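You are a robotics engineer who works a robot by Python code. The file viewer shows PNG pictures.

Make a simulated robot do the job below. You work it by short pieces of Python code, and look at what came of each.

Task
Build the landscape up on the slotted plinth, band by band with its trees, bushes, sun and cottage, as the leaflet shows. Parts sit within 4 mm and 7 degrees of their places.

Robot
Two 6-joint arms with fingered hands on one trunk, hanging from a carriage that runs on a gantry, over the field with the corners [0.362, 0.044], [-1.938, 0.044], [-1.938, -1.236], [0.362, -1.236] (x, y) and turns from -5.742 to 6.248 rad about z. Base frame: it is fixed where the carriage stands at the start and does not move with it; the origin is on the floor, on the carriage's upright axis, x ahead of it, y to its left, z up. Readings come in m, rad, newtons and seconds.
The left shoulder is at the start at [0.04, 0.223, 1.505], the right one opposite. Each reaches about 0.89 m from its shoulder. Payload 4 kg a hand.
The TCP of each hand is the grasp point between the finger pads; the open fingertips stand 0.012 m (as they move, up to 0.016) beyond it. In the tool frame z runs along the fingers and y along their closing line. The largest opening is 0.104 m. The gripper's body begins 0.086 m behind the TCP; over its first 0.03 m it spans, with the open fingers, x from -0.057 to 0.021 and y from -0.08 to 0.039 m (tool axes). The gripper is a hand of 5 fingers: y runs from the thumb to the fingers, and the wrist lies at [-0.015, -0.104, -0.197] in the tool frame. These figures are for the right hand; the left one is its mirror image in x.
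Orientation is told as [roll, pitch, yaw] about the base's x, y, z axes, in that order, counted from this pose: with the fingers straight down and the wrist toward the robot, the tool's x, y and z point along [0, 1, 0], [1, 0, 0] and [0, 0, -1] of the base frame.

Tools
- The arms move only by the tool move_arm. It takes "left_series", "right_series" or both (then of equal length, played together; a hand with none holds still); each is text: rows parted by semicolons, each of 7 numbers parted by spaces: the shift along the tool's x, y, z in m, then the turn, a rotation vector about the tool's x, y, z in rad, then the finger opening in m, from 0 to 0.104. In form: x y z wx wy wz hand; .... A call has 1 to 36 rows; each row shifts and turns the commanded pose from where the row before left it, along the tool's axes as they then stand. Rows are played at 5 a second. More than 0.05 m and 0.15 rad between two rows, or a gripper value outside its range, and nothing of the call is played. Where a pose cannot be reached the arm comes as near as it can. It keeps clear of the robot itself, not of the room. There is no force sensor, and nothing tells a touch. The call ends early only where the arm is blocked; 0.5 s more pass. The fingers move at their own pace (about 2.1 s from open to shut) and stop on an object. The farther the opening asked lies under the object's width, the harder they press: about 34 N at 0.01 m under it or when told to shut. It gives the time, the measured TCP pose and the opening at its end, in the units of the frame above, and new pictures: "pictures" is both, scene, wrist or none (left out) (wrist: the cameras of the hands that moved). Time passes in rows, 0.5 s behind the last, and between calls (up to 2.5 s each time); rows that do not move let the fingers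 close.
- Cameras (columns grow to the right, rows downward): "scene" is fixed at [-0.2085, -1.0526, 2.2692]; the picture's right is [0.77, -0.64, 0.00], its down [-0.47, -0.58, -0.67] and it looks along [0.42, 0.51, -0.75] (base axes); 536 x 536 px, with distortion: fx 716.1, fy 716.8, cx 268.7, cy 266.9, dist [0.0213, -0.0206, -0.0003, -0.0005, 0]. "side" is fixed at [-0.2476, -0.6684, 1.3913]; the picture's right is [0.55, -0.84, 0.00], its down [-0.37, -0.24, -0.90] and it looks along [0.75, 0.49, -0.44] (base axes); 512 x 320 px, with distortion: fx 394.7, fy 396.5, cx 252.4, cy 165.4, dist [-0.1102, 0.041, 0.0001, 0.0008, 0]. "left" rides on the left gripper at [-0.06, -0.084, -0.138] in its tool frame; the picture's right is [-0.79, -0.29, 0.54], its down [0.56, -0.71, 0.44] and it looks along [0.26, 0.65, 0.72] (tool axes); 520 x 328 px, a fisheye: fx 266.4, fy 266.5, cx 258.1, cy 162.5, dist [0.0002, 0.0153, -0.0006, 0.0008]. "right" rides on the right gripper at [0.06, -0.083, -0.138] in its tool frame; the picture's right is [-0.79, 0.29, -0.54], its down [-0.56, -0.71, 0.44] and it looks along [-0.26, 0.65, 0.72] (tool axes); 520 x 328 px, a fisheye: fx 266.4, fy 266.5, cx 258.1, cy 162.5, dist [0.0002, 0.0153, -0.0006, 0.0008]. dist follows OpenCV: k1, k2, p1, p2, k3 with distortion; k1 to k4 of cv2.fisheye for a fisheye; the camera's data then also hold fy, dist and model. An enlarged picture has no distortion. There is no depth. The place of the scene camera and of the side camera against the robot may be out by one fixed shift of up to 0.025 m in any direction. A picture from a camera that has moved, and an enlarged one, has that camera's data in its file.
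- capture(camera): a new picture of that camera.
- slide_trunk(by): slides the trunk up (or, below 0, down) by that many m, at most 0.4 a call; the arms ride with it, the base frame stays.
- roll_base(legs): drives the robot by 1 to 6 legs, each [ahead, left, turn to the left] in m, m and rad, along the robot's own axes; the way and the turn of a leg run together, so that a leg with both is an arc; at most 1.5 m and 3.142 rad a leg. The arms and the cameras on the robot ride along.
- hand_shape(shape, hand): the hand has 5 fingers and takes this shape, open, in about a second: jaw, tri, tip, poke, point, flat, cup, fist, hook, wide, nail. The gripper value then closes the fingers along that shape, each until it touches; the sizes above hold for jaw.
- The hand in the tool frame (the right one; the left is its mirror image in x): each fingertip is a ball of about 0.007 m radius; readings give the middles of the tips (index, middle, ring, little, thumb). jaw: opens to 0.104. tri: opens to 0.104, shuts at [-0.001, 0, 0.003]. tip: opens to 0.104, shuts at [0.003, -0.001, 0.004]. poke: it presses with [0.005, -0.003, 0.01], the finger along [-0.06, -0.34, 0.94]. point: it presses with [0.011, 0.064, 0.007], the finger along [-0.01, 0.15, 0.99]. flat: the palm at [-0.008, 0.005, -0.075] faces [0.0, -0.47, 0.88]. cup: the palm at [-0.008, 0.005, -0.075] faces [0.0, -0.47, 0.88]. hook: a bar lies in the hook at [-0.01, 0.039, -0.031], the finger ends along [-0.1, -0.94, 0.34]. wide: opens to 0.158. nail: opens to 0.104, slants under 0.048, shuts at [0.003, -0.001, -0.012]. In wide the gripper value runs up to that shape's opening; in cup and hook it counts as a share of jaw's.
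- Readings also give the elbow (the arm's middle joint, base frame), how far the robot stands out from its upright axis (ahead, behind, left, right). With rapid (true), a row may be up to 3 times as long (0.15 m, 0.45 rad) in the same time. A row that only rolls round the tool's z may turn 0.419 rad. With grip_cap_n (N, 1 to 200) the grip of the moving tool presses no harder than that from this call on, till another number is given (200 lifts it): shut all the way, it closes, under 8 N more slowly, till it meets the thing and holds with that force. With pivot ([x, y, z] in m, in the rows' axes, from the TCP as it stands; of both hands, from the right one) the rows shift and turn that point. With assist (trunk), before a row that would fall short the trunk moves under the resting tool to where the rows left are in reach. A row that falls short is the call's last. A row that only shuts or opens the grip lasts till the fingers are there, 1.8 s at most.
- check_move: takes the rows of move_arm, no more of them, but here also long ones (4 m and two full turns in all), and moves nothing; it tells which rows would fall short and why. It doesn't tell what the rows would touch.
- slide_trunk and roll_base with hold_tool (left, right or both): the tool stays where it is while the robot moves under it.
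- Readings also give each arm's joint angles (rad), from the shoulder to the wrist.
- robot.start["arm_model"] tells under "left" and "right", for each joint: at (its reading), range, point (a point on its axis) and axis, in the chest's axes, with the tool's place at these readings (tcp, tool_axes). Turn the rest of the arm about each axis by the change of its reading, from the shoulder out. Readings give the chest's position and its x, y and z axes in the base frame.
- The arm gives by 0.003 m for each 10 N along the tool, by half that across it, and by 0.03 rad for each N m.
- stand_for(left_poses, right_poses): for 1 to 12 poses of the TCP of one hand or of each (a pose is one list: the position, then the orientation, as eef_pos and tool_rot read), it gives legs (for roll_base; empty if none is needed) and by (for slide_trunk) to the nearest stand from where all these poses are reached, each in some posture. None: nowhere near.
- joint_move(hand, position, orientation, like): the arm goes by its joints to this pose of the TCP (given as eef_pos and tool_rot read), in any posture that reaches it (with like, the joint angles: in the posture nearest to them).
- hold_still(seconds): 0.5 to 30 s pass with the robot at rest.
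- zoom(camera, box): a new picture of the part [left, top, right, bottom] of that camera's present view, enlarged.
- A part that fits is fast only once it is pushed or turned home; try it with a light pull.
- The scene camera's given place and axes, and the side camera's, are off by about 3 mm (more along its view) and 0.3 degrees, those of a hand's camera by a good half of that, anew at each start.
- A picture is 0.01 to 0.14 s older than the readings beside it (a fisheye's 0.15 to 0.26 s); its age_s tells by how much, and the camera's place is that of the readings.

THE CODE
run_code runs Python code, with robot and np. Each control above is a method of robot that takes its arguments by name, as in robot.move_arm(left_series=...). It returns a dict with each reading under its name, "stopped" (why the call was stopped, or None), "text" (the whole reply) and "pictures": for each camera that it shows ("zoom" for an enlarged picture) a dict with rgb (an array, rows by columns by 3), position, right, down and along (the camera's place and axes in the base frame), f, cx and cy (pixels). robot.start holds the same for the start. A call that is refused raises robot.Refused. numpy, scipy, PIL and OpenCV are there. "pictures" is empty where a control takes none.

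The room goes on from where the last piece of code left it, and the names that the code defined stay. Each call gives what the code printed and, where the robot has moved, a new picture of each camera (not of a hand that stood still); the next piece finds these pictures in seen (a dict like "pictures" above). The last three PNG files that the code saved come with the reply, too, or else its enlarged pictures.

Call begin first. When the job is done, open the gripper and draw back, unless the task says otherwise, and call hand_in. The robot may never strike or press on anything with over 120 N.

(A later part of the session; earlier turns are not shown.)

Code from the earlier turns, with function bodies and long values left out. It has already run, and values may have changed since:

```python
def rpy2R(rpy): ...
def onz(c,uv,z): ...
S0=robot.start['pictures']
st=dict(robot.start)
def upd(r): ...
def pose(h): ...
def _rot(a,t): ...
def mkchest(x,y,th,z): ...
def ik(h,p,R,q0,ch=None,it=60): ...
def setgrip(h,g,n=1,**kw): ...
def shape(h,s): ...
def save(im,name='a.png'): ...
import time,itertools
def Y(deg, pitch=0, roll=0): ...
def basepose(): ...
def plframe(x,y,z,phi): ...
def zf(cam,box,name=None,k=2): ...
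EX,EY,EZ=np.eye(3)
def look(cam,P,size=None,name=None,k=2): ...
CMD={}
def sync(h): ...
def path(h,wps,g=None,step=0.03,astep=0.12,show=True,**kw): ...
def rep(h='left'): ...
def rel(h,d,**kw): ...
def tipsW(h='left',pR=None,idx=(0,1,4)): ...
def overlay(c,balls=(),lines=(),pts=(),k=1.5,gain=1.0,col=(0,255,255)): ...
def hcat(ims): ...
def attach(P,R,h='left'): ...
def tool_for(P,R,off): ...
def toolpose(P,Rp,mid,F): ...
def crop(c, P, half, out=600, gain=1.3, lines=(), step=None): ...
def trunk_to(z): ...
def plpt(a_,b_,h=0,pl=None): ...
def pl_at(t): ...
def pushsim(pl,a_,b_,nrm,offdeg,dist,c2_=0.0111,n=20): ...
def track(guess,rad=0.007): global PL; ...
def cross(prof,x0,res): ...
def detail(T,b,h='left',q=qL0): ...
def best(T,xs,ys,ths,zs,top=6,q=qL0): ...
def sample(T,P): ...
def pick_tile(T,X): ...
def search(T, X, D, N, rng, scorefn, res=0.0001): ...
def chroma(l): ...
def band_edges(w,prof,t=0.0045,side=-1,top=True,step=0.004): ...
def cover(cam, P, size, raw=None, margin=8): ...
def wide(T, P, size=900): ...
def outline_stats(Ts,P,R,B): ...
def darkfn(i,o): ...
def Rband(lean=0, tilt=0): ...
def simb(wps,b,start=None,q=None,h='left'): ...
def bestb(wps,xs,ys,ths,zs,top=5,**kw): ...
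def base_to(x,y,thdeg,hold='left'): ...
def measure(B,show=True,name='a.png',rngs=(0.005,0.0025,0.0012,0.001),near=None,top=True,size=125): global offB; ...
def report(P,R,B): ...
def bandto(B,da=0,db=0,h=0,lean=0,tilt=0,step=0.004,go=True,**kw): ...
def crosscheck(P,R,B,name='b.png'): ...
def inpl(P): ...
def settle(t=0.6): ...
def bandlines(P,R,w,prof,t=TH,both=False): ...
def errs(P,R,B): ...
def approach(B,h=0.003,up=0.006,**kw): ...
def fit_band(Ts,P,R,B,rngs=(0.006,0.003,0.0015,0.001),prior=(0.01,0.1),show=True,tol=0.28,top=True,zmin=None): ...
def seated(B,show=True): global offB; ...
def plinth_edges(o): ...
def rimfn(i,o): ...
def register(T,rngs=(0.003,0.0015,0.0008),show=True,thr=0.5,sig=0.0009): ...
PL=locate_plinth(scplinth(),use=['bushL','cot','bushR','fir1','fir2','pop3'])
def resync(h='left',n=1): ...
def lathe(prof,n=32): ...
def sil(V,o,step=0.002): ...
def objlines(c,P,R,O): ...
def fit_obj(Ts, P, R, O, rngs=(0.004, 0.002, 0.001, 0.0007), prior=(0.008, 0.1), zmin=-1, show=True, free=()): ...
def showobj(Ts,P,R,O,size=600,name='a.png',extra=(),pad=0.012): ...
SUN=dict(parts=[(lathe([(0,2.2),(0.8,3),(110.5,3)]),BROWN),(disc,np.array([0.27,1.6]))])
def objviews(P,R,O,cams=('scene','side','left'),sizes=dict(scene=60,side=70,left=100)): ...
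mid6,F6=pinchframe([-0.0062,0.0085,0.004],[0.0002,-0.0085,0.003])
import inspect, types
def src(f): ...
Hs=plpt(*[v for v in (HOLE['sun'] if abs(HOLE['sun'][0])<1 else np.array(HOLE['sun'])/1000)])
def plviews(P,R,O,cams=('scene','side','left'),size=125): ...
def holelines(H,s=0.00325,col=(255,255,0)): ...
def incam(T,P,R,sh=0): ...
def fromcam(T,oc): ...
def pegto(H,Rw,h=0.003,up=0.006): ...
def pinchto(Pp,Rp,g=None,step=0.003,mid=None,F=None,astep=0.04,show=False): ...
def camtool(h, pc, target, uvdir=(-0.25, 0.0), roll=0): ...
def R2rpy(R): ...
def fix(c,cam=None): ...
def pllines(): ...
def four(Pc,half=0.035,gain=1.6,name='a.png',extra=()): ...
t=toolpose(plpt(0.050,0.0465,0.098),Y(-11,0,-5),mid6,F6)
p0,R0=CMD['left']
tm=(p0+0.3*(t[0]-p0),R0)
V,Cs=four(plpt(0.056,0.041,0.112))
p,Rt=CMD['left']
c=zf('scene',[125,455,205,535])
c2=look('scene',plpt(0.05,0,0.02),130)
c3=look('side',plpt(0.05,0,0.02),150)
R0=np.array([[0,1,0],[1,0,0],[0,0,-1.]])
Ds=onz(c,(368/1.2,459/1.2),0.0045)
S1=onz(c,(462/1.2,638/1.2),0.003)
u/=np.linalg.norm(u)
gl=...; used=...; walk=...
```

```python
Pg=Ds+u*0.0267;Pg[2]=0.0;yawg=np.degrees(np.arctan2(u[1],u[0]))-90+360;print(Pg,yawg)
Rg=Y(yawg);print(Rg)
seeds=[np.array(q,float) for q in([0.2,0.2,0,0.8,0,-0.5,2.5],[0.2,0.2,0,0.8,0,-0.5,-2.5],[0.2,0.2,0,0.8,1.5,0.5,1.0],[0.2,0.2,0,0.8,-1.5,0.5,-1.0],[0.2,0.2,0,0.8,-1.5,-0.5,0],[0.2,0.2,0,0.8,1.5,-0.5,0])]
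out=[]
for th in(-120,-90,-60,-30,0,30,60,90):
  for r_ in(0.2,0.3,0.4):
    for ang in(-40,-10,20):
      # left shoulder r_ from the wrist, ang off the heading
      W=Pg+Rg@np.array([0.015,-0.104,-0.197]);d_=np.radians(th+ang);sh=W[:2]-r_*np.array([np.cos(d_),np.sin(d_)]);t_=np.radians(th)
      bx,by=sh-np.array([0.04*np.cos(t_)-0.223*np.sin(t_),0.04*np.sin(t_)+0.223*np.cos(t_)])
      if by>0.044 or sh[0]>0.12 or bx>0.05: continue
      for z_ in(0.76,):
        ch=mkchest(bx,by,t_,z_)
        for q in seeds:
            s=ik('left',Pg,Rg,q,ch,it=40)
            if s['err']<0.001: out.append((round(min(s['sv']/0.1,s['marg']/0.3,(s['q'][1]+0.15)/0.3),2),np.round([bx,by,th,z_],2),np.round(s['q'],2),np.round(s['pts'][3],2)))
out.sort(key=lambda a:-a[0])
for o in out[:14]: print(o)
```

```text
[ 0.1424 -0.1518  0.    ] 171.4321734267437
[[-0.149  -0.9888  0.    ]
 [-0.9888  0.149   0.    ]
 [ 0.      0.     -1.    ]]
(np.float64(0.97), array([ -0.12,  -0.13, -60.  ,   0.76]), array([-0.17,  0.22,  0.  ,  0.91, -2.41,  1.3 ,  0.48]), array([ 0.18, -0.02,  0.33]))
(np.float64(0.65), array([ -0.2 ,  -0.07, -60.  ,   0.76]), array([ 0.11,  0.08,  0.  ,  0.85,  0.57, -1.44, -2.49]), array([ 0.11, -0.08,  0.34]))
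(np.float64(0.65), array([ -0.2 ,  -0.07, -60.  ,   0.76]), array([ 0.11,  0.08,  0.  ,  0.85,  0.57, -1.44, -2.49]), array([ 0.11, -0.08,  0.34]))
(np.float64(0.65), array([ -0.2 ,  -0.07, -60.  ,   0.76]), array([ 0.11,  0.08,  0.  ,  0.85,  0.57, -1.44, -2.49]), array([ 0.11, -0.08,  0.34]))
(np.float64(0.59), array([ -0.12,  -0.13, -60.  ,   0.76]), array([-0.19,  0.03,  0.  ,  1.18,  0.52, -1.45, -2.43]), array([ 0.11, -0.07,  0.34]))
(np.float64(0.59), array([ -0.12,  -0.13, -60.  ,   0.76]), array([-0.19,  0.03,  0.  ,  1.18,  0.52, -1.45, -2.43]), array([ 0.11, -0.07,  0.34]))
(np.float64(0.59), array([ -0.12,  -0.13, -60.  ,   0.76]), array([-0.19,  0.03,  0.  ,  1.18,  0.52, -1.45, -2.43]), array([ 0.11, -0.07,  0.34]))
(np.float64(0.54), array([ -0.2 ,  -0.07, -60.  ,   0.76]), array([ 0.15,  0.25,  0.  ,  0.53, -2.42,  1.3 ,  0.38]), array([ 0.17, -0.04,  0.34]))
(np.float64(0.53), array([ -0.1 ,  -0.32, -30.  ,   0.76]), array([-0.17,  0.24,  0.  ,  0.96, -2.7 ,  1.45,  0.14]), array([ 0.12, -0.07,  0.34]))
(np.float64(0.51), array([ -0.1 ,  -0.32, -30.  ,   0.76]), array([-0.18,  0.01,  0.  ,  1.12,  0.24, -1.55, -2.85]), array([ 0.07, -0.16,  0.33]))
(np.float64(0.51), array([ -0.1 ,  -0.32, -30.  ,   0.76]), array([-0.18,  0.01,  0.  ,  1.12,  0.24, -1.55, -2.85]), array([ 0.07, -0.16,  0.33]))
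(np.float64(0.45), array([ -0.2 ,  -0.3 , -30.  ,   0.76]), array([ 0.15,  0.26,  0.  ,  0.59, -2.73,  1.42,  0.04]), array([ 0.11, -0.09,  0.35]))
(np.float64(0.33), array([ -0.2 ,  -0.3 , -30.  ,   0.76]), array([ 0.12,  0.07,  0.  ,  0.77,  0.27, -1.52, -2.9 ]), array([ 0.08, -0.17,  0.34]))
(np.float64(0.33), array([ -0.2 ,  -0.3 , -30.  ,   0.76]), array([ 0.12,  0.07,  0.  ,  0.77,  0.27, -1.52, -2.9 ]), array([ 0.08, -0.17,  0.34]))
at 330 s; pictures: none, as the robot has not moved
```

```python
qf=np.array([0.11,0.08,0,0.85,0.57,-1.44,-2.49])
bestb([(Pg,Rg)],[-0.25,-0.2,-0.15,-0.1],[-0.1,-0.05,0,0.04],[-90,-80,-70,-60],[0.76,0.80],start=(Pg+[0,0,0.15],Rg),q=qf,top=6)
O_,A_,B_=plframe(*PL);Ri=np.c_[-EZ,-A_,B_];print(np.linalg.det(Ri));Pi=Hs+[0,0,0.083]
out=[]
for b in itertools.product([-0.35,-0.25,-0.15],[-0.2,-0.08,0.04],[-60,-45,-30,-15,0],[1.2,1.3,1.41]):
    ch=mkchest(b[0],b[1],np.radians(b[2]),b[3])
    for q in([0,0.3,0,1.5,-0.5,-1.0,0],[0,0.3,0,1.5,-1.5,-1.0,1],[0,0.3,0,1.5,1.5,1.0,-1]):
        s=ik('left',Pi,Ri,np.array(q,float),ch,it=40)
        if s['err']<0.001: out.append((round(min(s['sv']/0.1,s['marg']/0.3,(s['q'][1]+0.15)/0.3),2),b,np.round(s['q'],2),np.round(s['pts'][3],2)))
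out.sort(key=lambda a:-a[0])
for o in out[:14]: print(o)
```

```text
1.04 [0.104 0.468 0.    0.221] (-0.15, -0.1, -80, 0.76)
1.03 [0.103 0.432 0.    0.167] (-0.1, -0.05, -90, 0.76)
1.03 [0.107 0.525 0.    0.159] (-0.1, 0, -90, 0.76)
1.02 [0.102 0.466 0.    0.193] (-0.15, -0.05, -80, 0.76)
1.01 [0.101 0.41  0.    0.274] (-0.15, -0.05, -90, 0.76)
1.0 [0.101 0.496 0.    0.151] (-0.1, 0.04, -90, 0.76)
1.0
(np.float64(0.88), (-0.25, -0.08, -45, 1.3), array([ 0.03,  0.41,  0.  ,  1.13, -0.36,  0.51,  2.3 ]), array([0.14, 0.08, 0.92]))
(np.float64(0.79), (-0.15, -0.08, -45, 1.3), array([-0.24,  0.32,  0.  ,  1.5 , -0.27,  0.36,  2.13]), array([0.15, 0.11, 0.92]))
(np.float64(0.77), (-0.15, -0.08, -45, 1.41), array([-0.05,  0.22,  0.  ,  0.96, -0.24,  0.72,  1.98]), array([0.15, 0.06, 0.99]))
(np.float64(0.72), (-0.15, -0.2, -15, 1.2), array([ 0.08,  0.24,  0.  ,  1.83,  1.41, -0.7 ,  0.53]), array([0.12, 0.04, 0.87]))
(np.float64(0.72), (-0.15, -0.2, -15, 1.2), array([ 0.08,  0.24,  0.  ,  1.83,  1.41, -0.7 ,  0.53]), array([0.12, 0.04, 0.87]))
(np.float64(0.72), (-0.15, -0.2, -15, 1.2), array([ 0.08,  0.24,  0.  ,  1.83,  1.41, -0.7 ,  0.53]), array([0.12, 0.04, 0.87]))
(np.float64(0.7), (-0.15, -0.2, -45, 1.41), array([-0.22,  0.39,  0.  ,  0.98, -0.1 ,  0.86,  2.02]), array([0.15, 0.04, 1.01]))
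(np.float64(0.7), (-0.15, -0.2, -45, 1.41), array([-0.22,  0.39,  0.  ,  0.98, -0.1 ,  0.86,  2.02]), array([0.15, 0.04, 1.01]))
(np.float64(0.7), (-0.15, -0.2, -45, 1.41), array([-0.22,  0.39,  0.  ,  0.98, -0.1 ,  0.86,  2.02]), array([0.15, 0.04, 1.01]))
(np.float64(0.69), (-0.25, -0.2, -15, 1.2), array([ 0.39,  0.25,  0.  ,  1.42,  1.55, -0.77,  0.35]), array([0.12, 0.03, 0.9 ]))
(np.float64(0.69), (-0.25, -0.2, -15, 1.2), array([ 0.39,  0.25,  0.  ,  1.42,  1.55, -0.77,  0.35]), array([0.12, 0.03, 0.9 ]))
(np.float64(0.69), (-0.25, -0.2, -15, 1.2), array([ 0.39,  0.25,  0.  ,  1.42,  1.55, -0.77,  0.35]), array([0.12, 0.03, 0.9 ]))
(np.float64(0.67), (-0.15, 0.04, -60, 1.2), array([-0.38,  0.88,  0.  ,  2.07,  2.28,  0.47,  0.1 ]), array([0.3 , 0.2 , 0.96]))
(np.float64(0.66), (-0.25, -0.2, -45, 1.3), array([-0.19,  0.62,  0.  ,  1.18, -0.06,  0.64,  2.22]), array([0.14, 0.06, 0.95]))
at 330 s; pictures: none, as the robot has not moved
```

```python
base_to(-0.45,-0.1,-60.6,hold=None);base_to(-0.40,-0.1,-80,hold=None)
def jmove(h,p,R,q):
    s=ik(h,p,R,np.array(q,float),it=100);assert s['err']<0.002,s['err']
    r=upd(robot.joint_move(hand=h,position=[float(v) for v in p],orientation=[float(v) for v in R2rpy(R)],like=[float(v) for v in s['q']]));sync(h);print('jmove',r['stopped'],np.round(st[h+'_joint angles'],2),np.round(pose(h)[0],3));return r
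b=basepose();pj=Pg+[b[0]+0.15,b[1]+0.1,0.65+0.15]
jmove('left',pj,Rg,qf);shape('left','nail');setgrip('left',0.02)
print(st['left_fingertips'],st['left_opening'],pose('right')[0],st['right_elbow'],st['stands out'])
```

```text
base [ -0.452  -0.098 -60.772   1.41 ] left [0.2117, -0.2488, 1.0025] [-0.099, -0.023, 0.165]
base [ -0.399  -0.102 -79.543   1.412] left [0.1813, -0.4555, 1.002] [-0.099, -0.023, -0.163]
jmove None [-0.67  0.41  0.    1.99  0.98 -1.45 -1.87] [-0.107 -0.154  0.8  ]
[[-0.0075, 0.0162, -0.0119], [0.0101, -0.0042, -0.0481], [0.0257, -0.0072, -0.0553], [0.0414, -0.0102, -0.0616], [-0.001, -0.0179, -0.0131]] 0.0204 [-0.2762 -0.4021  0.8653] [-0.5674, -0.1209, 1.0741] [0.405, 0.203, 0.428, 0.287]
at 340 s; pictures: scene, right, left, side
```

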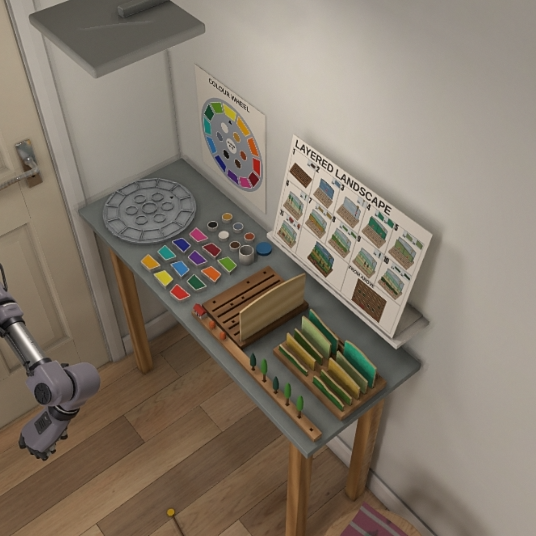

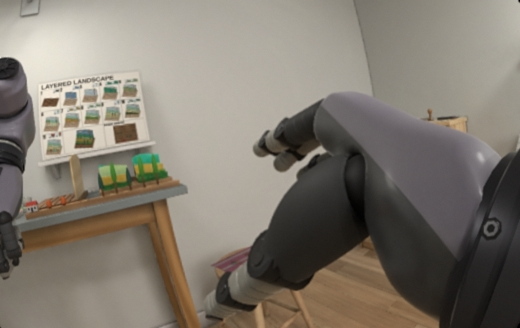

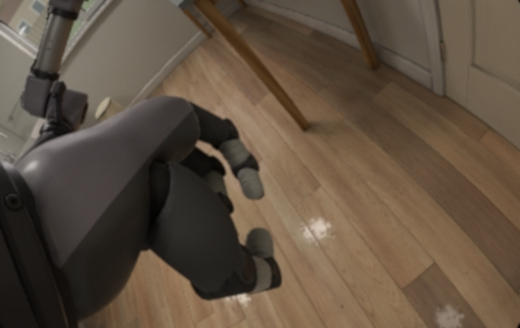

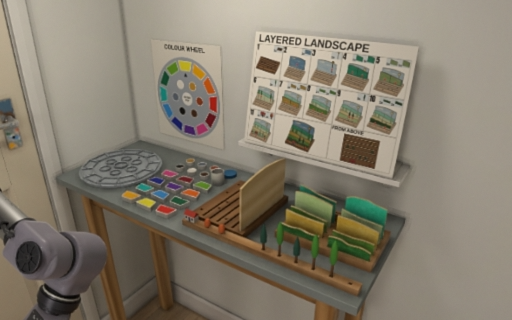

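```python
r=trunk_to(1.05);print(r['stopped']);r=trunk_to(0.76);print(r['stopped'],pose('left')[0],pose('right')[0],st['left_elbow'])
base_to(-0.15,-0.1,-80,hold=None);settle();print(st['left_elbow'],st['stands out'])
cL=look('left',Ds+u*0.05,130);save(overlay(cL,pts=[Ds,Ds+u*0.1217],k=1.3,gain=1.3))
```

```text
None
None [-0.1073 -0.1541  0.15  ] [-0.2768 -0.4021  0.2157] [-0.0678, 0.0934, 0.4947]
base [ -0.148  -0.1   -79.986   0.762] left [0.1443, -0.1551, 0.1493] [-0.002, -0.002, 2.983]
[0.1787, 0.0939, 0.4927] [0.405, 0.202, 0.428, 0.286]
at 352 s; pictures: scene, right, left, side, a.png
```

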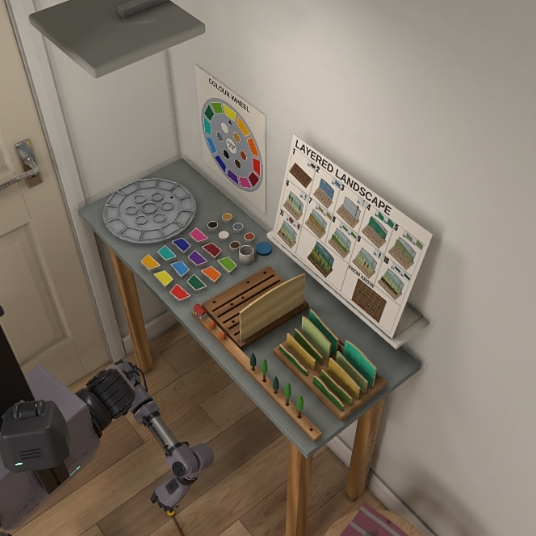

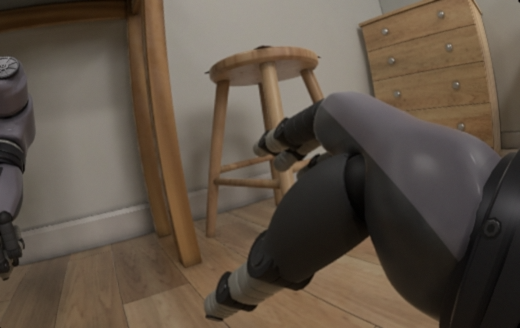

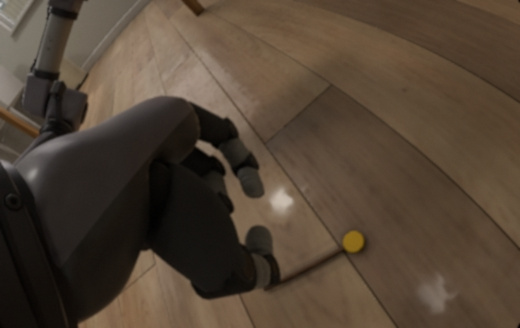

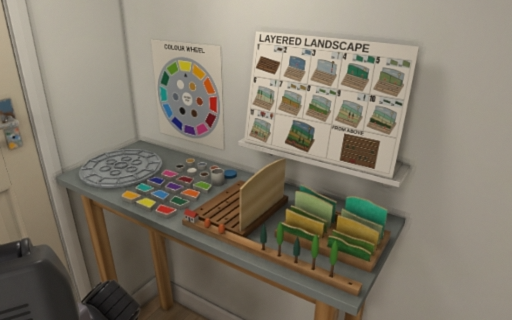

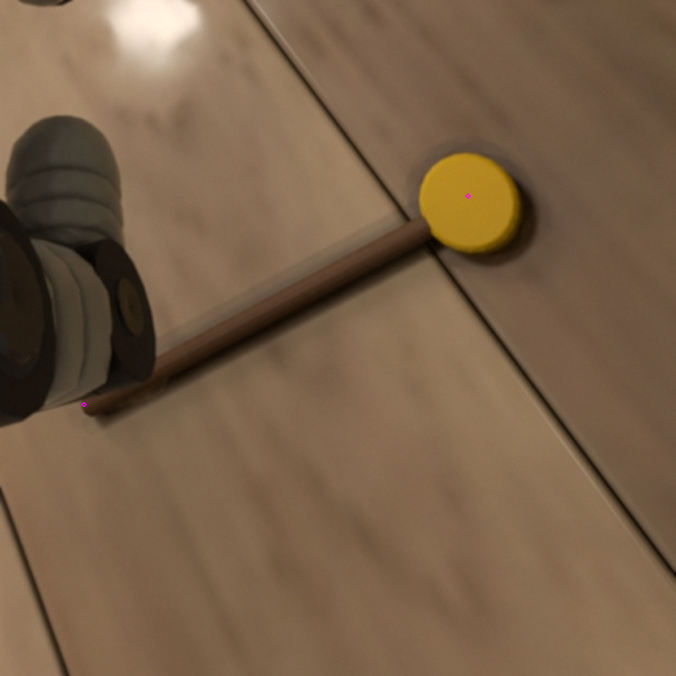

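```python
SUNF=SUN
Rsun=np.c_[EZ,np.cross(-u,EZ),-u];Psun=Ds+u*0.1217;Psun[2]=0.003
V_=np.vstack([Psun+v@Rsun.T for v,_ in SUN['parts']])[::7];T_hi=cover('left',V_,100,margin=12)
midN=np.array([-0.003,-0.0005,-0.0125]);FN=_rot(EZ,np.radians(11))
t=toolpose(Pg+[0,0,0.03],Rg,midN,FN);path('left',[(t[0],t[1],0.016,0.02)]);settle()
T_lo=cover('left',V_,110,margin=12)
Psun,Rsun=fit_obj([T_hi,T_lo],Psun,Rsun,SUN,prior=(0.005,0.02));print(Psun,Psun+Rsun[:,2]*0.1217,Rsun[:,0])
showobj([T_hi,T_lo],Psun,Rsun,SUN,size=800,pad=0.02);print(tipsW('left',idx=(0,4)),st['left_fingertips'])
```

```text
left at [ 0.1399 -0.1522  0.0185] meas-cmd [-2.2  2.6  1. ] [-0.07  0.23  0.12] open 0.0163
fit d [ 2.2 -0.7 -1.2] +- [0.3 0.2 0.9] rot [ 0.7 -0.3  0.6] n [91, 32] inl 82 med 0.24 camshift []
[ 0.1304 -0.2464  0.0018] [ 0.1473 -0.1259  0.0034] [-0.0055 -0.0127  0.9999]
[[ 0.1247 -0.1461  0.0304]
 [ 0.156  -0.1518  0.0315]] [[-0.0068, 0.0148, -0.0117], [0.0092, -0.0047, -0.0473], [0.0257, -0.0072, -0.0553], [0.0414, -0.0102, -0.0616], [0.0003, -0.0163, -0.013]]
at 355 s; pictures: scene, left, side, a.png
```

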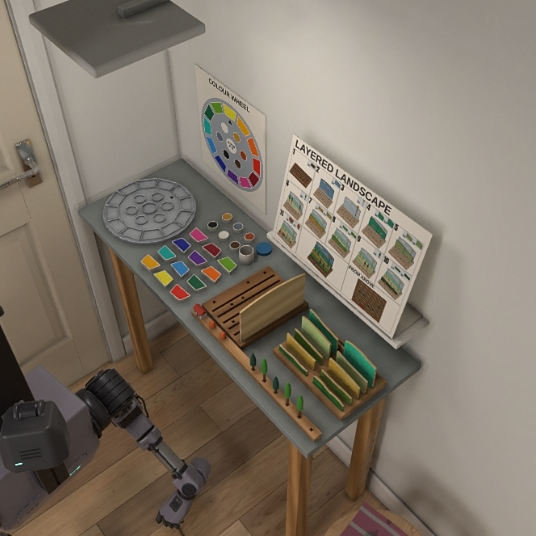

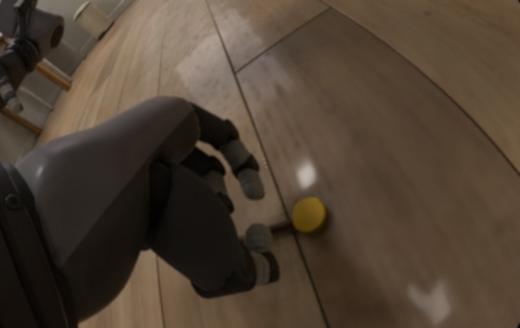

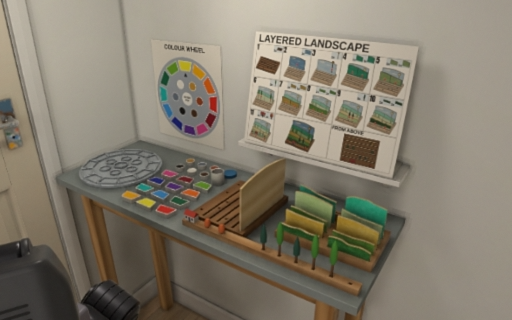

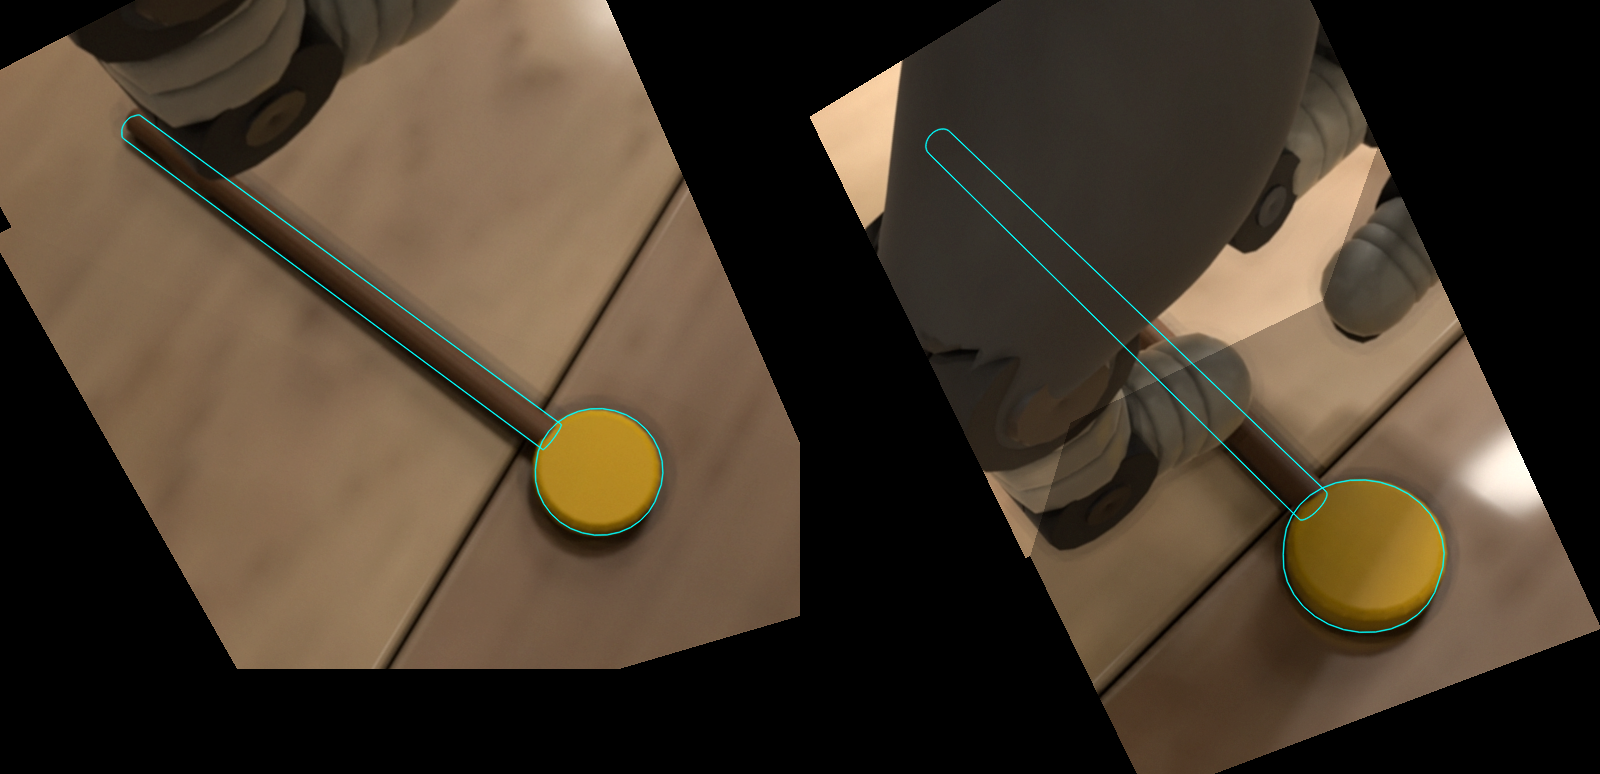

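```python
resync();Pg=Psun+Rsun[:,2]*0.095;Pg[2]=0
t=toolpose(Pg+[0,0,0.022],Rg,midN,FN);t2=toolpose(Pg+[0,0,0.013],Rg,midN,FN);path('left',[(t[0],t[1],0.016,0.004),(t2[0],t2[1],0.016,0.003)]);settle()
def tipinfo(): 
    W=tipsW('left',idx=(0,4));print('cmd z %.1f meas z %.1f'%(CMD['left'][0][2]*1000,pose('left')[0][2]*1000),'mid-Pg',np.round((W.mean(0)-Pg)*1000,1),'tips z',np.round(W[:,2]*1000,1),'open',st['left_opening'])
tipinfo()
for i in range(4):
    rel('left',[0,0,-0.0015],show=False);tipinfo()
cL=look('left',Pg,87);save(overlay(cL,pts=[Pg+[0,0,0.003]],k=1.5,gain=1.8))
```

```text
left at [ 0.1424 -0.1576  0.0004] meas-cmd [-0.8 -2.2 -0.1] [0.28 0.07 0.12] open 0.0163
cmd z 0.5 meas z 0.6 mid-Pg [-0.3 -2.  13. ] tips z [12.3 13.6] open 0.0163
cmd z -1.0 meas z -0.6 mid-Pg [-0.3 -2.4 11.8] tips z [11.1 12.4] open 0.0163
cmd z -2.5 meas z -3.2 mid-Pg [ 0.3 -2.4  9.2] tips z [8.5 9.8] open 0.0163
cmd z -4.0 meas z -4.6 mid-Pg [-0.  -2.1  7.8] tips z [7.1 8.4] open 0.0165
cmd z -5.5 meas z -4.8 mid-Pg [ 0.1 -2.1  7.6] tips z [6.9 8.2] open 0.017
at 359 s; pictures: scene, left, side, a.png
```

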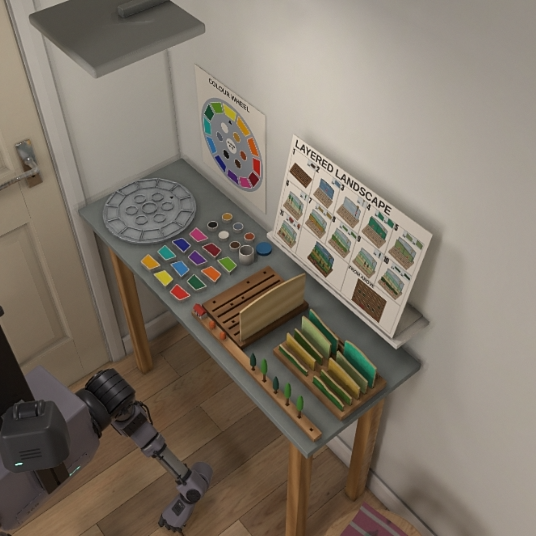

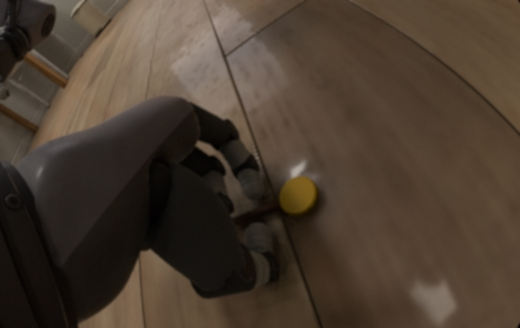

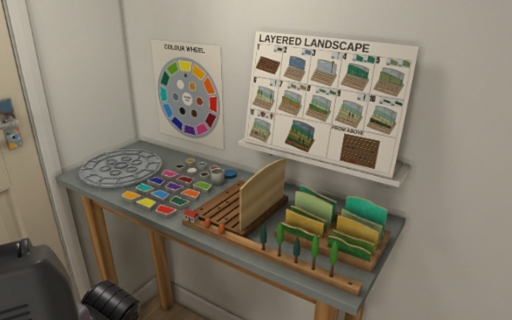

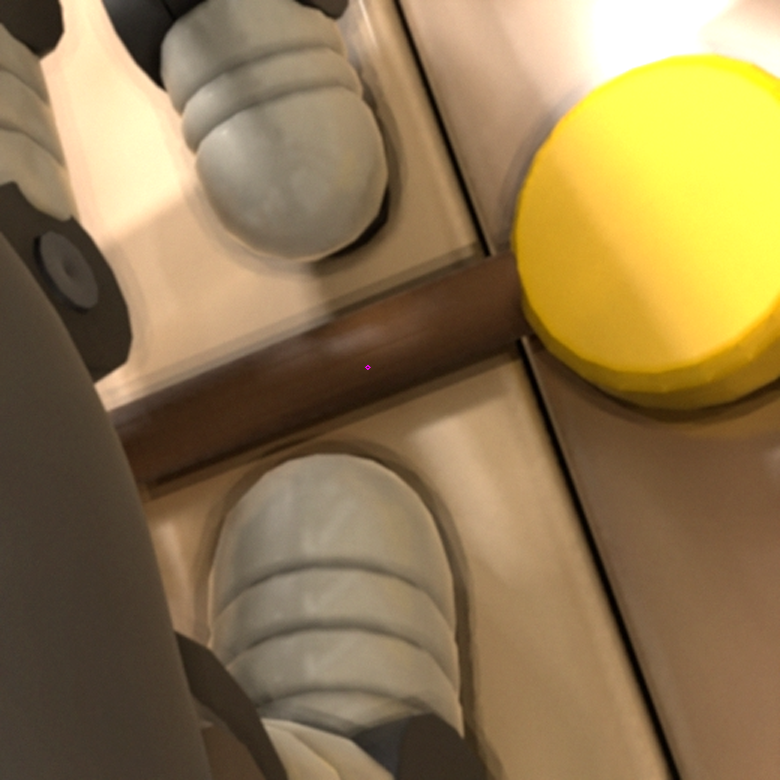

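```python
rel('left',[0,0,-0.001],show=False);setgrip('left',0.0,grip_cap_n=5);tipinfo();print(st['left_fingertips'])
rel('left',[0,0,0.04],step=0.008);settle();tipinfo();print(st['left_fingertips'])
cL=look('left',pose('left')[0],110);save(overlay(cL,k=1.5,gain=1.6))
```

```text
cmd z -6.5 meas z -5.3 mid-Pg [ 0.3 -2.1  7.6] tips z [6.7 8.4] open 0.0099
[[-0.0061, 0.0082, -0.012], [0.0092, -0.0047, -0.0473], [0.0257, -0.0072, -0.0553], [0.0414, -0.0102, -0.0616], [-0.0001, -0.0118, -0.0137]]
left at [ 0.1439 -0.156   0.0324] meas-cmd [ 0.7 -0.6 -1.1] [ 0.29 -0.05  0.01] open 0.0
cmd z 33.5 meas z 32.4 mid-Pg [ 2.8 -0.8 44.9] tips z [44.7 45. ] open 0.0
[[-0.0057, 0.0049, -0.0123], [0.0102, -0.0025, -0.0576], [0.027, -0.0044, -0.065], [0.0423, -0.0076, -0.0705], [-0.0003, -0.0102, -0.0126]]
at 362 s; pictures: scene, left, side, a.png
```

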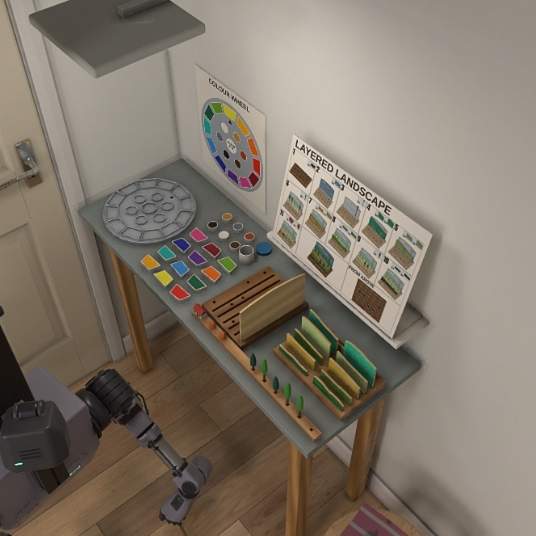

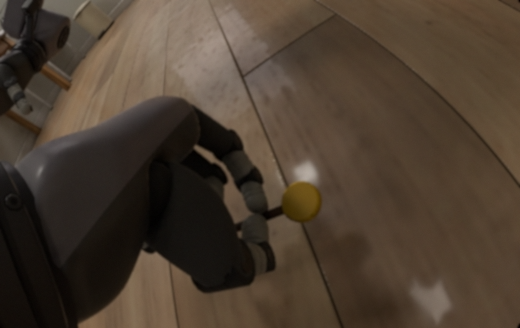

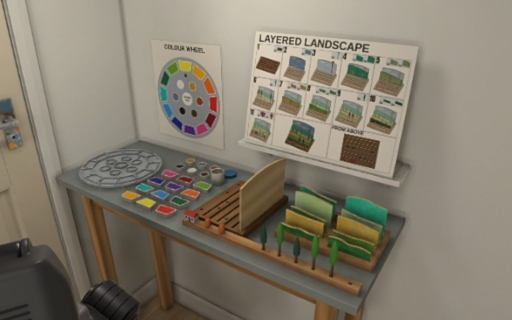

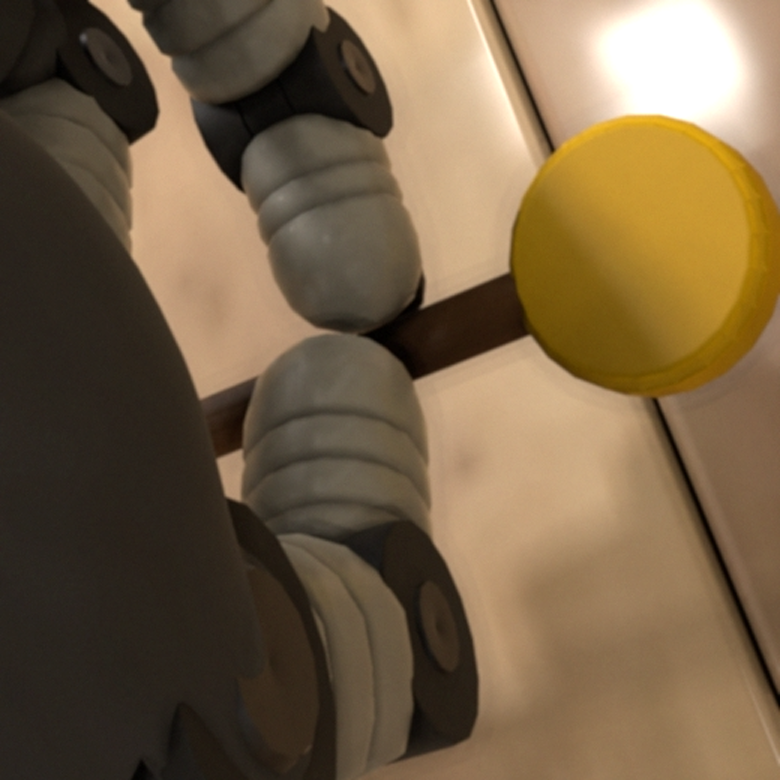

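```python
resync();P=Psun+[0.003,0,0.038];R=Rsun.copy()
for it in range(2):
    Ts=objviews(P,R,SUN,cams=('scene','left'),sizes=dict(scene=60,left=100))
    P,R=fit_obj(Ts,P,R,SUN,prior=(0.005,0.4),free=(1,),rngs=(0.005,0.003,0.002,0.001,0.0007));off=attach(P,R);print(np.round(off[0]+off[1][:,2]*0.095,4),np.round(off[1],3),st['left_fingertips'][0],st['left_fingertips'][4])
    if it==0: settle(3)
showobj(Ts,P,R,SUN,size=800,pad=0.015)
```

```text
fit d [-1.6 -1.5  0.4] +- [0.3 0.9 1.4] rot [-1.2  8.9 -0.2] n [34, 56] inl 77 med 0.09 camshift [[-0.0, 0.1, -0.0]]
[-0.0027 -0.0018 -0.0049] [[-0.005  0.186 -0.982]
 [-0.149 -0.972 -0.183]
 [-0.989  0.145  0.033]] [-0.0057, 0.0049, -0.0123] [-0.0003, -0.0102, -0.0126]
fit d [-0.2 -0.   0.9] +- [0.2 0.9 1.1] rot [-0.4  0.7 -0. ] n [35, 53] inl 78 med 0.09 camshift [[-0.1, 0.0, -0.0]]
[-0.0026 -0.0016 -0.005 ] [[-0.012  0.188 -0.982]
 [-0.162 -0.969 -0.184]
 [-0.987  0.157  0.042]] [-0.0057, 0.0049, -0.0123] [-0.0003, -0.0102, -0.0126]
at 365 s; pictures: scene, side, a.png
```

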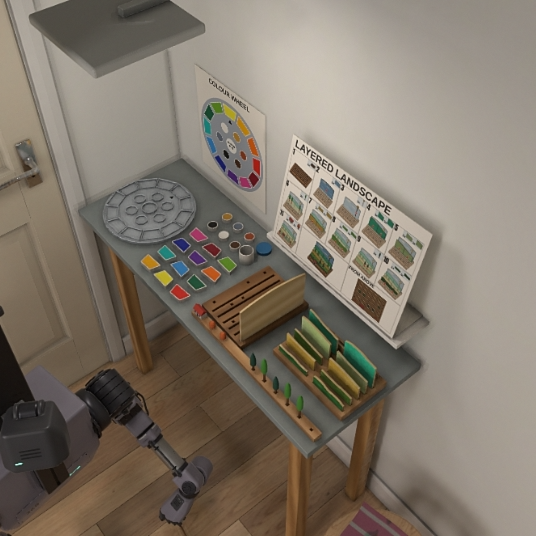

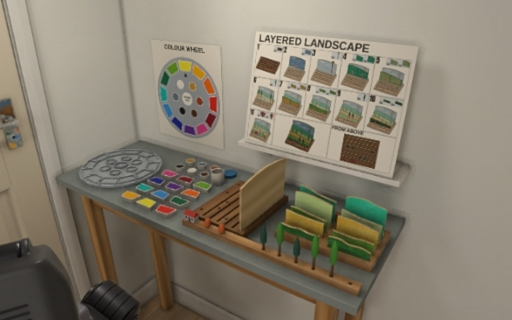

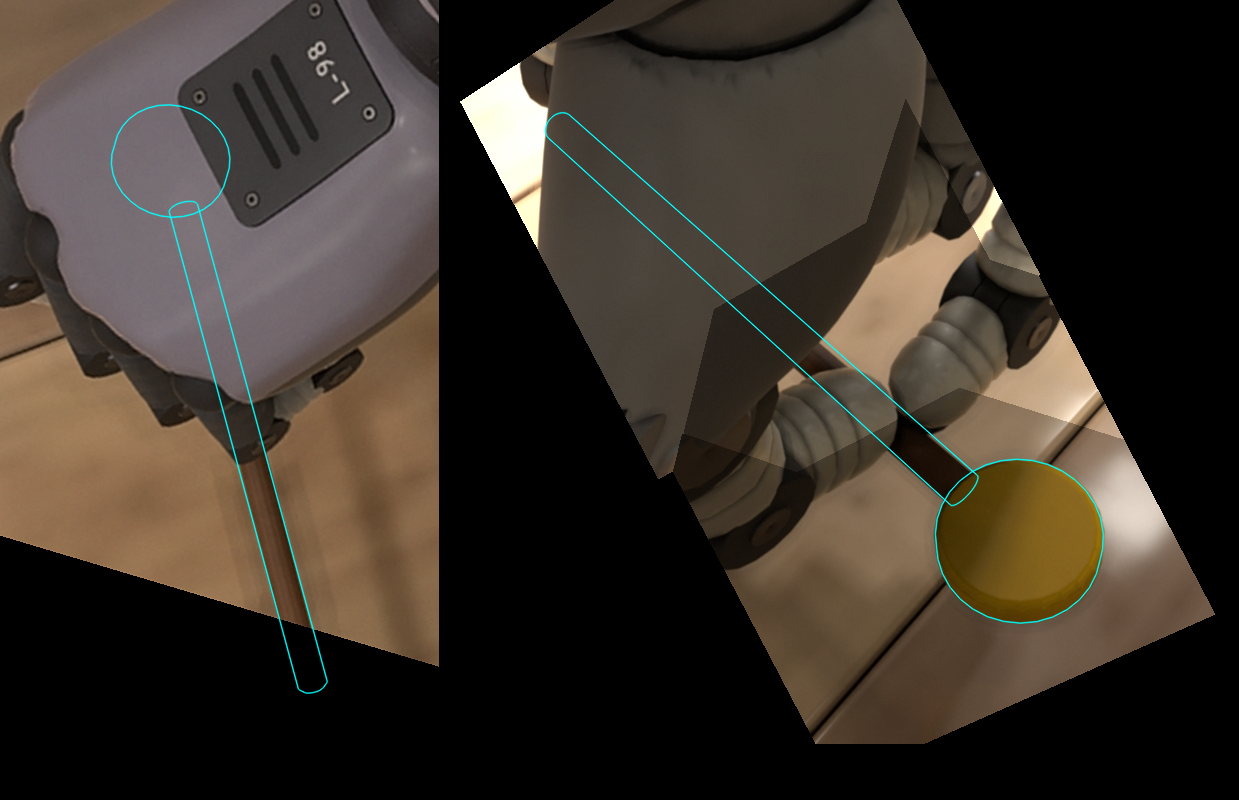

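```python
rel('left',[0,0,0.10],step=0.015)
base_to(-0.42,-0.1,-80,hold=None);trunk_to(1.05);trunk_to(1.30);settle();print(st['left_fingertips'][0],st['left_fingertips'][4],pose('left')[0])
Rs=Rband()@_rot(EZ,np.pi)
ti=tool_for(Hs+[0,0,-0.012],Rs,off);ta=tool_for(Hs+[0,0.04,0.01],Rs,off);tb=tool_for(Hs+[0,0.10,0.08],Rs,off);print(ti)
for q in([0.03,0.41,0,1.13,-0.36,0.51,2.3],[0.08,0.24,0,1.83,1.41,-0.7,0.53]):
    bestb([ta,ti],[-0.35,-0.25,-0.15],[-0.35,-0.2,-0.08,0.04],[-60,-45,-30,-15,0,15],[1.2,1.3,1.41],start=tb,q=np.array(q,float),top=6)
```

```text
left at [ 0.1426 -0.1583  0.1308] meas-cmd [-1.  -1.6 -1.7] [ 0.06 -0.05  0.09] open 0.0
base [ -0.424  -0.101 -79.933   0.761] left [-0.1303, -0.1581, 0.1307] [-0.005, 0.001, -3.097]
[-0.0057, 0.0049, -0.0123] [-0.0003, -0.0102, -0.0126] [-0.1314 -0.1589  0.6716]
(array([ 0.4335, -0.2075,  0.9013]), array([[-0.1884,  0.9633, -0.1914],
       [-0.0051, -0.1958, -0.9806],
       [-0.9821, -0.1838,  0.0418]]))
0.72 [0.072 0.529 0.    0.278] (-0.15, -0.08, -45, 1.41)
0.63 [0.063 0.586 0.    0.436] (-0.15, -0.2, -45, 1.41)
0.59 [0.059 0.212 0.    0.463] (-0.25, -0.08, -45, 1.3)
0.57 [0.057 0.357 0.    0.113] (-0.15, 0.04, -45, 1.41)
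0.56 [0.056 0.174 0.    0.53 ] (-0.15, -0.2, -60, 1.41)
0.52 [0.052 0.292 0.    0.29 ] (-0.15, -0.2, -30, 1.41)
0.93 [0.093 0.692 0.    0.291] (-0.15, -0.35, 0, 1.2)
0.78 [0.078 0.449 0.    0.569] (-0.15, -0.35, -15, 1.3)
0.77 [0.077 0.608 0.    0.276] (-0.15, -0.2, -15, 1.2)
0.77 [0.077 0.644 0.    0.243] (-0.15, -0.2, -15, 1.3)
0.76 [0.076 0.664 0.    0.263] (-0.25, -0.2, -15, 1.2)
0.68 [0.068 0.756 0.    0.565] (-0.25, -0.35, -15, 1.2)
at 378 s; pictures: scene, right, left, side
```

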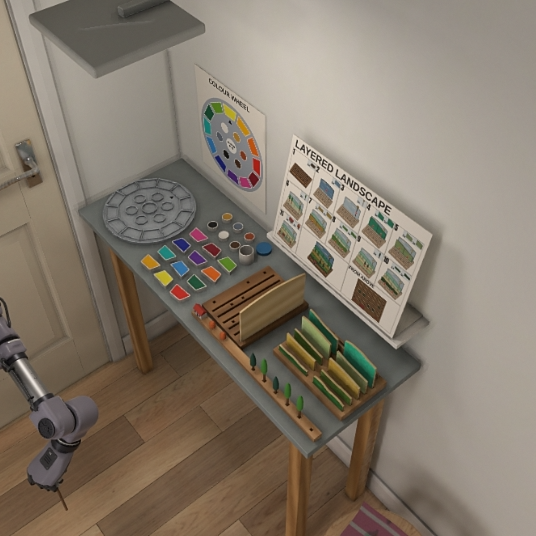

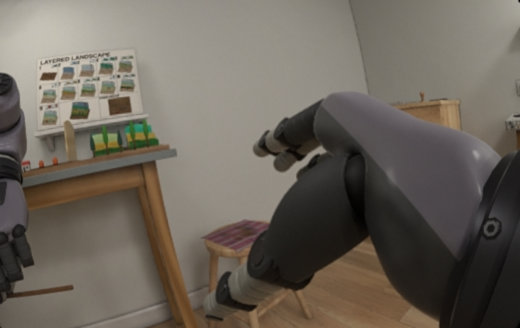

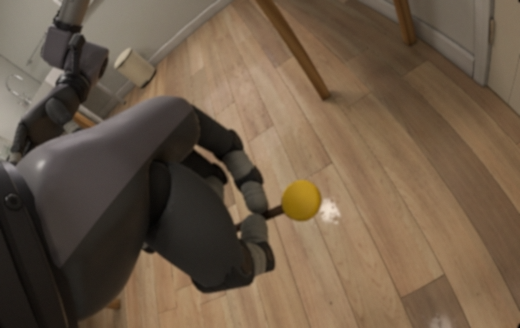

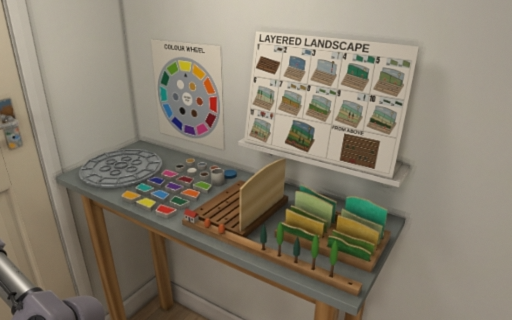

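```python
SS=(-0.15,-0.2,-15,1.3)
def findR(stand,target,pcs,rolls=(-30,0,20,40),uvs=((-0.25,0),(-0.6,0)),top=6,xmax=0.22):
    ch=mkchest(stand[0],stand[1],np.radians(stand[2]),stand[3]);res=[]
    for pc in pcs:
        for roll in rolls:
            for uv in uvs:
                t=camtool('right',np.array(pc),target,uvdir=uv,roll=roll)
                if t[0][0]>xmax: continue
                s=ik('right',t[0],t[1],np.array([0,0,0,1.4,1.4,-1.0,-1.1],float),ch,it=50)
                if s['err']<0.002: res.append((round(min(s['sv']/0.08,s['marg']/0.3,(s['q'][1]+0.2)/0.3),2),pc,roll,uv,t,s['q']))
    res.sort(key=lambda a:-a[0])
    for r in res[:top]: print(r[:4],np.round(r[4][0],3),np.round(r[5],2))
    return res
rr=findR(SS,plpt(0.06,0.05,0.04),[(x,y,z) for x in(-0.1,-0.03,0.05) for y in(-0.18,) for z in(0.87,0.93)],top=10)
detail([tb,ta,ti],SS,q=np.array([0.08,0.24,0,1.83,1.41,-0.7,0.53]))
```

```text
(np.float64(-0.55), (-0.1, -0.18, 0.87), 20, (-0.25, 0)) [ 0.063 -0.21   0.821] [-0.87 -0.37  0.    1.67  2.45 -0.88 -1.95]
(np.float64(-0.57), (-0.1, -0.18, 0.87), 0, (-0.6, 0)) [ 0.037 -0.277  0.833] [-0.97 -0.37  0.    1.68  2.86 -0.93 -2.58]
(np.float64(-0.6), (-0.1, -0.18, 0.87), 40, (-0.25, 0)) [ 0.063 -0.192  0.815] [-0.82 -0.38  0.    1.53  2.52 -0.92 -1.7 ]
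(np.float64(-0.61), (-0.1, -0.18, 0.87), 0, (-0.25, 0)) [ 0.062 -0.224  0.833] [-0.93 -0.38  0.    1.81  2.34 -0.83 -2.17]
[ 0.434 -0.107  0.993] [ 0.11  0.58  0.    1.66  1.89 -0.85  0.49] sv 0.084 err 0.0000
[ 0.434 -0.167  0.923] [ 0.16  0.35  0.    1.48  1.76 -0.91  0.33] sv 0.081 err 0.0000
[ 0.434 -0.207  0.901] [ 0.2   0.24  0.    1.4   1.68 -0.91  0.28] sv 0.077 err 0.0001
at 378 s; pictures: none, as the robot has not moved
```

```python
qA=np.array([0.03,0.41,0,1.13,-0.36,0.51,2.3]);qB=np.array([0.08,0.24,0,1.83,1.41,-0.7,0.53]);out=[]
for b in itertools.product([-0.25,-0.2,-0.15,-0.1],[-0.15,-0.08,0.0],[-55,-45,-35,-25,-15],[1.25,1.33,1.41]):
    for nm,q in(('A',qA),('B',qB)):
        s,info=simb([ta,ti],b,start=tb,q=q)
        if s>0.55: out.append((round(s,2),nm,b,np.round(info,3)))
out.sort(key=lambda a:-a[0])
for o in out[:12]:
    print(o);findR(o[2],plpt(0.06,0.05,0.04),[(x,-0.185,0.9) for x in(-0.2,-0.12,-0.04,0.04)],rolls=(-30,10),top=1)
```

```text
(np.float64(0.87), 'A', (-0.1, -0.08, -45, 1.41), array([0.087, 0.6  , 0.   , 0.23 ]))
(np.float64(1.1), (-0.2, -0.185, 0.9), -30, (-0.25, 0)) [-0.038 -0.239  0.88 ] [-0.82  0.16  0.    1.81  2.21 -0.94 -2.26]
(np.float64(0.84), 'B', (-0.15, -0.15, -15, 1.25), array([0.084, 0.523, 0.   , 0.122]))
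(np.float64(-0.52), (-0.12, -0.185, 0.9), 10, (-0.25, 0)) [ 0.04  -0.221  0.847] [-1.12 -0.35  0.    2.17  2.17 -0.71 -1.71]
(np.float64(0.81), 'A', (-0.1, -0.15, -35, 1.41), array([0.081, 0.413, 0.   , 0.242]))
(np.float64(0.68), (-0.2, -0.185, 0.9), 10, (-0.25, 0)) [-0.039 -0.221  0.849] [-0.82  0.    0.    1.43  2.46 -1.09 -2.  ]
(np.float64(0.81), 'A', (-0.1, 0.0, -45, 1.41), array([0.081, 0.465, 0.   , 0.115]))
(np.float64(1.18), (-0.2, -0.185, 0.9), 10, (-0.25, 0)) [-0.039 -0.221  0.849] [-0.6   0.26  0.    1.49  2.41 -1.01 -1.65]
(np.float64(0.78), 'A', (-0.1, -0.08, -35, 1.41), array([0.078, 0.308, 0.   , 0.134]))
(np.float64(1.02), (-0.2, -0.185, 0.9), 10, (-0.25, 0)) [-0.039 -0.221  0.849] [-0.77  0.14  0.    1.46  2.56 -1.04 -1.92]
(np.float64(0.77), 'B', (-0.2, -0.15, -15, 1.25), array([0.077, 0.541, 0.   , 0.14 ]))
(np.float64(-0.67), (-0.12, -0.185, 0.9), 10, (-0.6, 0)) [ 0.015 -0.273  0.84 ] [-1.08 -0.4   0.    2.1   2.64 -0.55 -2.18]
(np.float64(0.77), 'B', (-0.1, -0.15, -15, 1.33), array([0.077, 0.508, 0.   , 0.106]))
(np.float64(0.2), (-0.12, -0.185, 0.9), 10, (-0.25, 0)) [ 0.04  -0.221  0.847] [-1.   -0.14  0.    1.77  2.64 -0.85 -2.1 ]
(np.float64(0.76), 'B', (-0.1, -0.15, -15, 1.25), array([0.076, 0.496, 0.   , 0.097]))
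(np.float64(-0.58), (-0.04, -0.185, 0.9), 10, (-0.6, 0)) [ 0.094 -0.274  0.838] [-1.12 -0.37  0.    2.09  2.72 -0.58 -2.23]
(np.float64(0.75), 'A', (-0.15, 0.0, -45, 1.33), array([0.075, 0.227, 0.   , 0.227]))
(np.float64(0.97), (-0.2, -0.185, 0.9), 10, (-0.25, 0)) [-0.039 -0.221  0.849] [-0.7   0.22  0.    1.9   2.18 -0.78 -1.36]
(np.float64(0.74), 'A', (-0.15, -0.15, -35, 1.33), array([0.081, 0.222, 0.   , 0.354]))
(np.float64(0.41), (-0.2, -0.185, 0.9), 10, (-0.6, 0)) [-0.064 -0.273  0.841] [-1.03 -0.08  0.    1.79  2.69 -0.81 -2.14]
(np.float64(0.72), 'A', (-0.15, -0.08, -45, 1.41), array([0.072, 0.529, 0.   , 0.278]))
(np.float64(0.84), (-0.2, -0.185, 0.9), 10, (-0.6, 0)) [-0.064 -0.273  0.841] [-0.71  0.07  0.    1.5   2.61 -0.84 -1.99]
(np.float64(0.7), 'A', (-0.25, -0.08, -45, 1.33), array([0.07 , 0.263, 0.   , 0.425]))
(np.float64(-0.08), (-0.2, -0.185, 0.9), -30, (-0.6, 0)) [-0.06  -0.285  0.908] [-0.8  -0.22  0.    2.07  2.01 -0.78 -2.14]
at 378 s; pictures: none, as the robot has not moved
```

```python
SS=(-0.1,-0.08,-45,1.41)
rr=findR(SS,plpt(0.06,0.05,0.04),[(x,-0.18,z) for x in(-0.15,-0.1,-0.05,0.0) for z in(0.88,0.93)],rolls=(-30,0,20),top=5)
trunk_to(1.41);base_to(-0.40,-0.08,-45,hold=None);b=basepose();dB=np.array([b[0]-SS[0],b[1]-SS[1],b[3]-SS[3]])
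k=[r for r in rr if r[0]>0.6];k.sort(key=lambda r:-r[1][0]);r_=k[0];print(r_[:4]);RV=r_[4]
jmove('right',RV[0]+dB,RV[1],r_[5])
s=ik('left',tb[0],tb[1],qA,mkchest(SS[0],SS[1],np.radians(SS[2]),SS[3]),it=100);print(s['q'])
jmove('left',tb[0]+dB,tb[1],s['q']);settle();print(st['left_fingertips'][0],st['left_fingertips'][4])
```

```text
(np.float64(0.97), (-0.15, -0.18, 0.93), -30, (-0.6, 0)) [-0.011 -0.282  0.93 ] [-0.86  0.1   0.    1.86  2.55 -0.83 -2.53]
(np.float64(0.94), (-0.15, -0.18, 0.93), 0, (-0.6, 0)) [-0.017 -0.277  0.879] [-0.82  0.08  0.    1.72  2.57 -0.74 -2.1 ]
(np.float64(0.83), (-0.15, -0.18, 0.93), 20, (-0.6, 0)) [-0.02  -0.259  0.849] [-0.8   0.05  0.    1.65  2.5  -0.67 -1.75]
(np.float64(0.79), (-0.15, -0.18, 0.88), 20, (-0.6, 0)) [-0.014 -0.259  0.811] [-0.64  0.04  0.    1.32  2.63 -0.9  -1.88]
(np.float64(0.78), (-0.15, -0.18, 0.88), 0, (-0.25, 0)) [ 0.012 -0.224  0.84 ] [-0.63  0.03  0.    1.49  2.22 -1.03 -1.87]
base [ -0.401  -0.081 -45.523   1.412] left [-0.126, 0.0388, 0.7829] [-0.005, 0.003, -2.499]
(np.float64(0.64), (-0.1, -0.18, 0.88), -30, (-0.6, 0))
jmove None [-0.67 -0.    0.    1.6   2.51 -0.97 -2.56] [-0.262 -0.283  0.895]
[-0.4891  0.5178  0.      1.5249 -0.1991  0.5703  2.3597]
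Traceback (most recent call last):
  File "code146", line 7, in <module>
    jmove('left',tb[0]+dB,tb[1],s['q']);settle();print(st['left_fingertips'][0],st['left_fingertips'][4])
    ~~~~~^^^^^^^^^^^^^^^^^^^^^^^^^^^^^^
  File "code137", line 4, in jmove
    r=upd(robot.joint_move(hand=h,position=[float(v) for v in p],orientation=[float(v) for v in R2rpy(R)],like=[float(v) for v in s['q']]));sync(h);print('jmove',r['stopped'],np.round(st[h+'_joint angles'],2),np.round(pose(h)[0],3));return r
          ~~~~~~~~~~~~~~~~^^^^^^^^^^^^^^^^^^^^^^^^^^^^^^^^^^^^^^^^^^^^^^^^^^^^^^^^^^^^^^^^^^^^^^^^^^^^^^^^^^^^^^^^^^^^^^^^^^^^^^^^^^^^^^^^
Refused: it found no way there; nothing moved
at 384 s; pictures: scene, right, left, side
```

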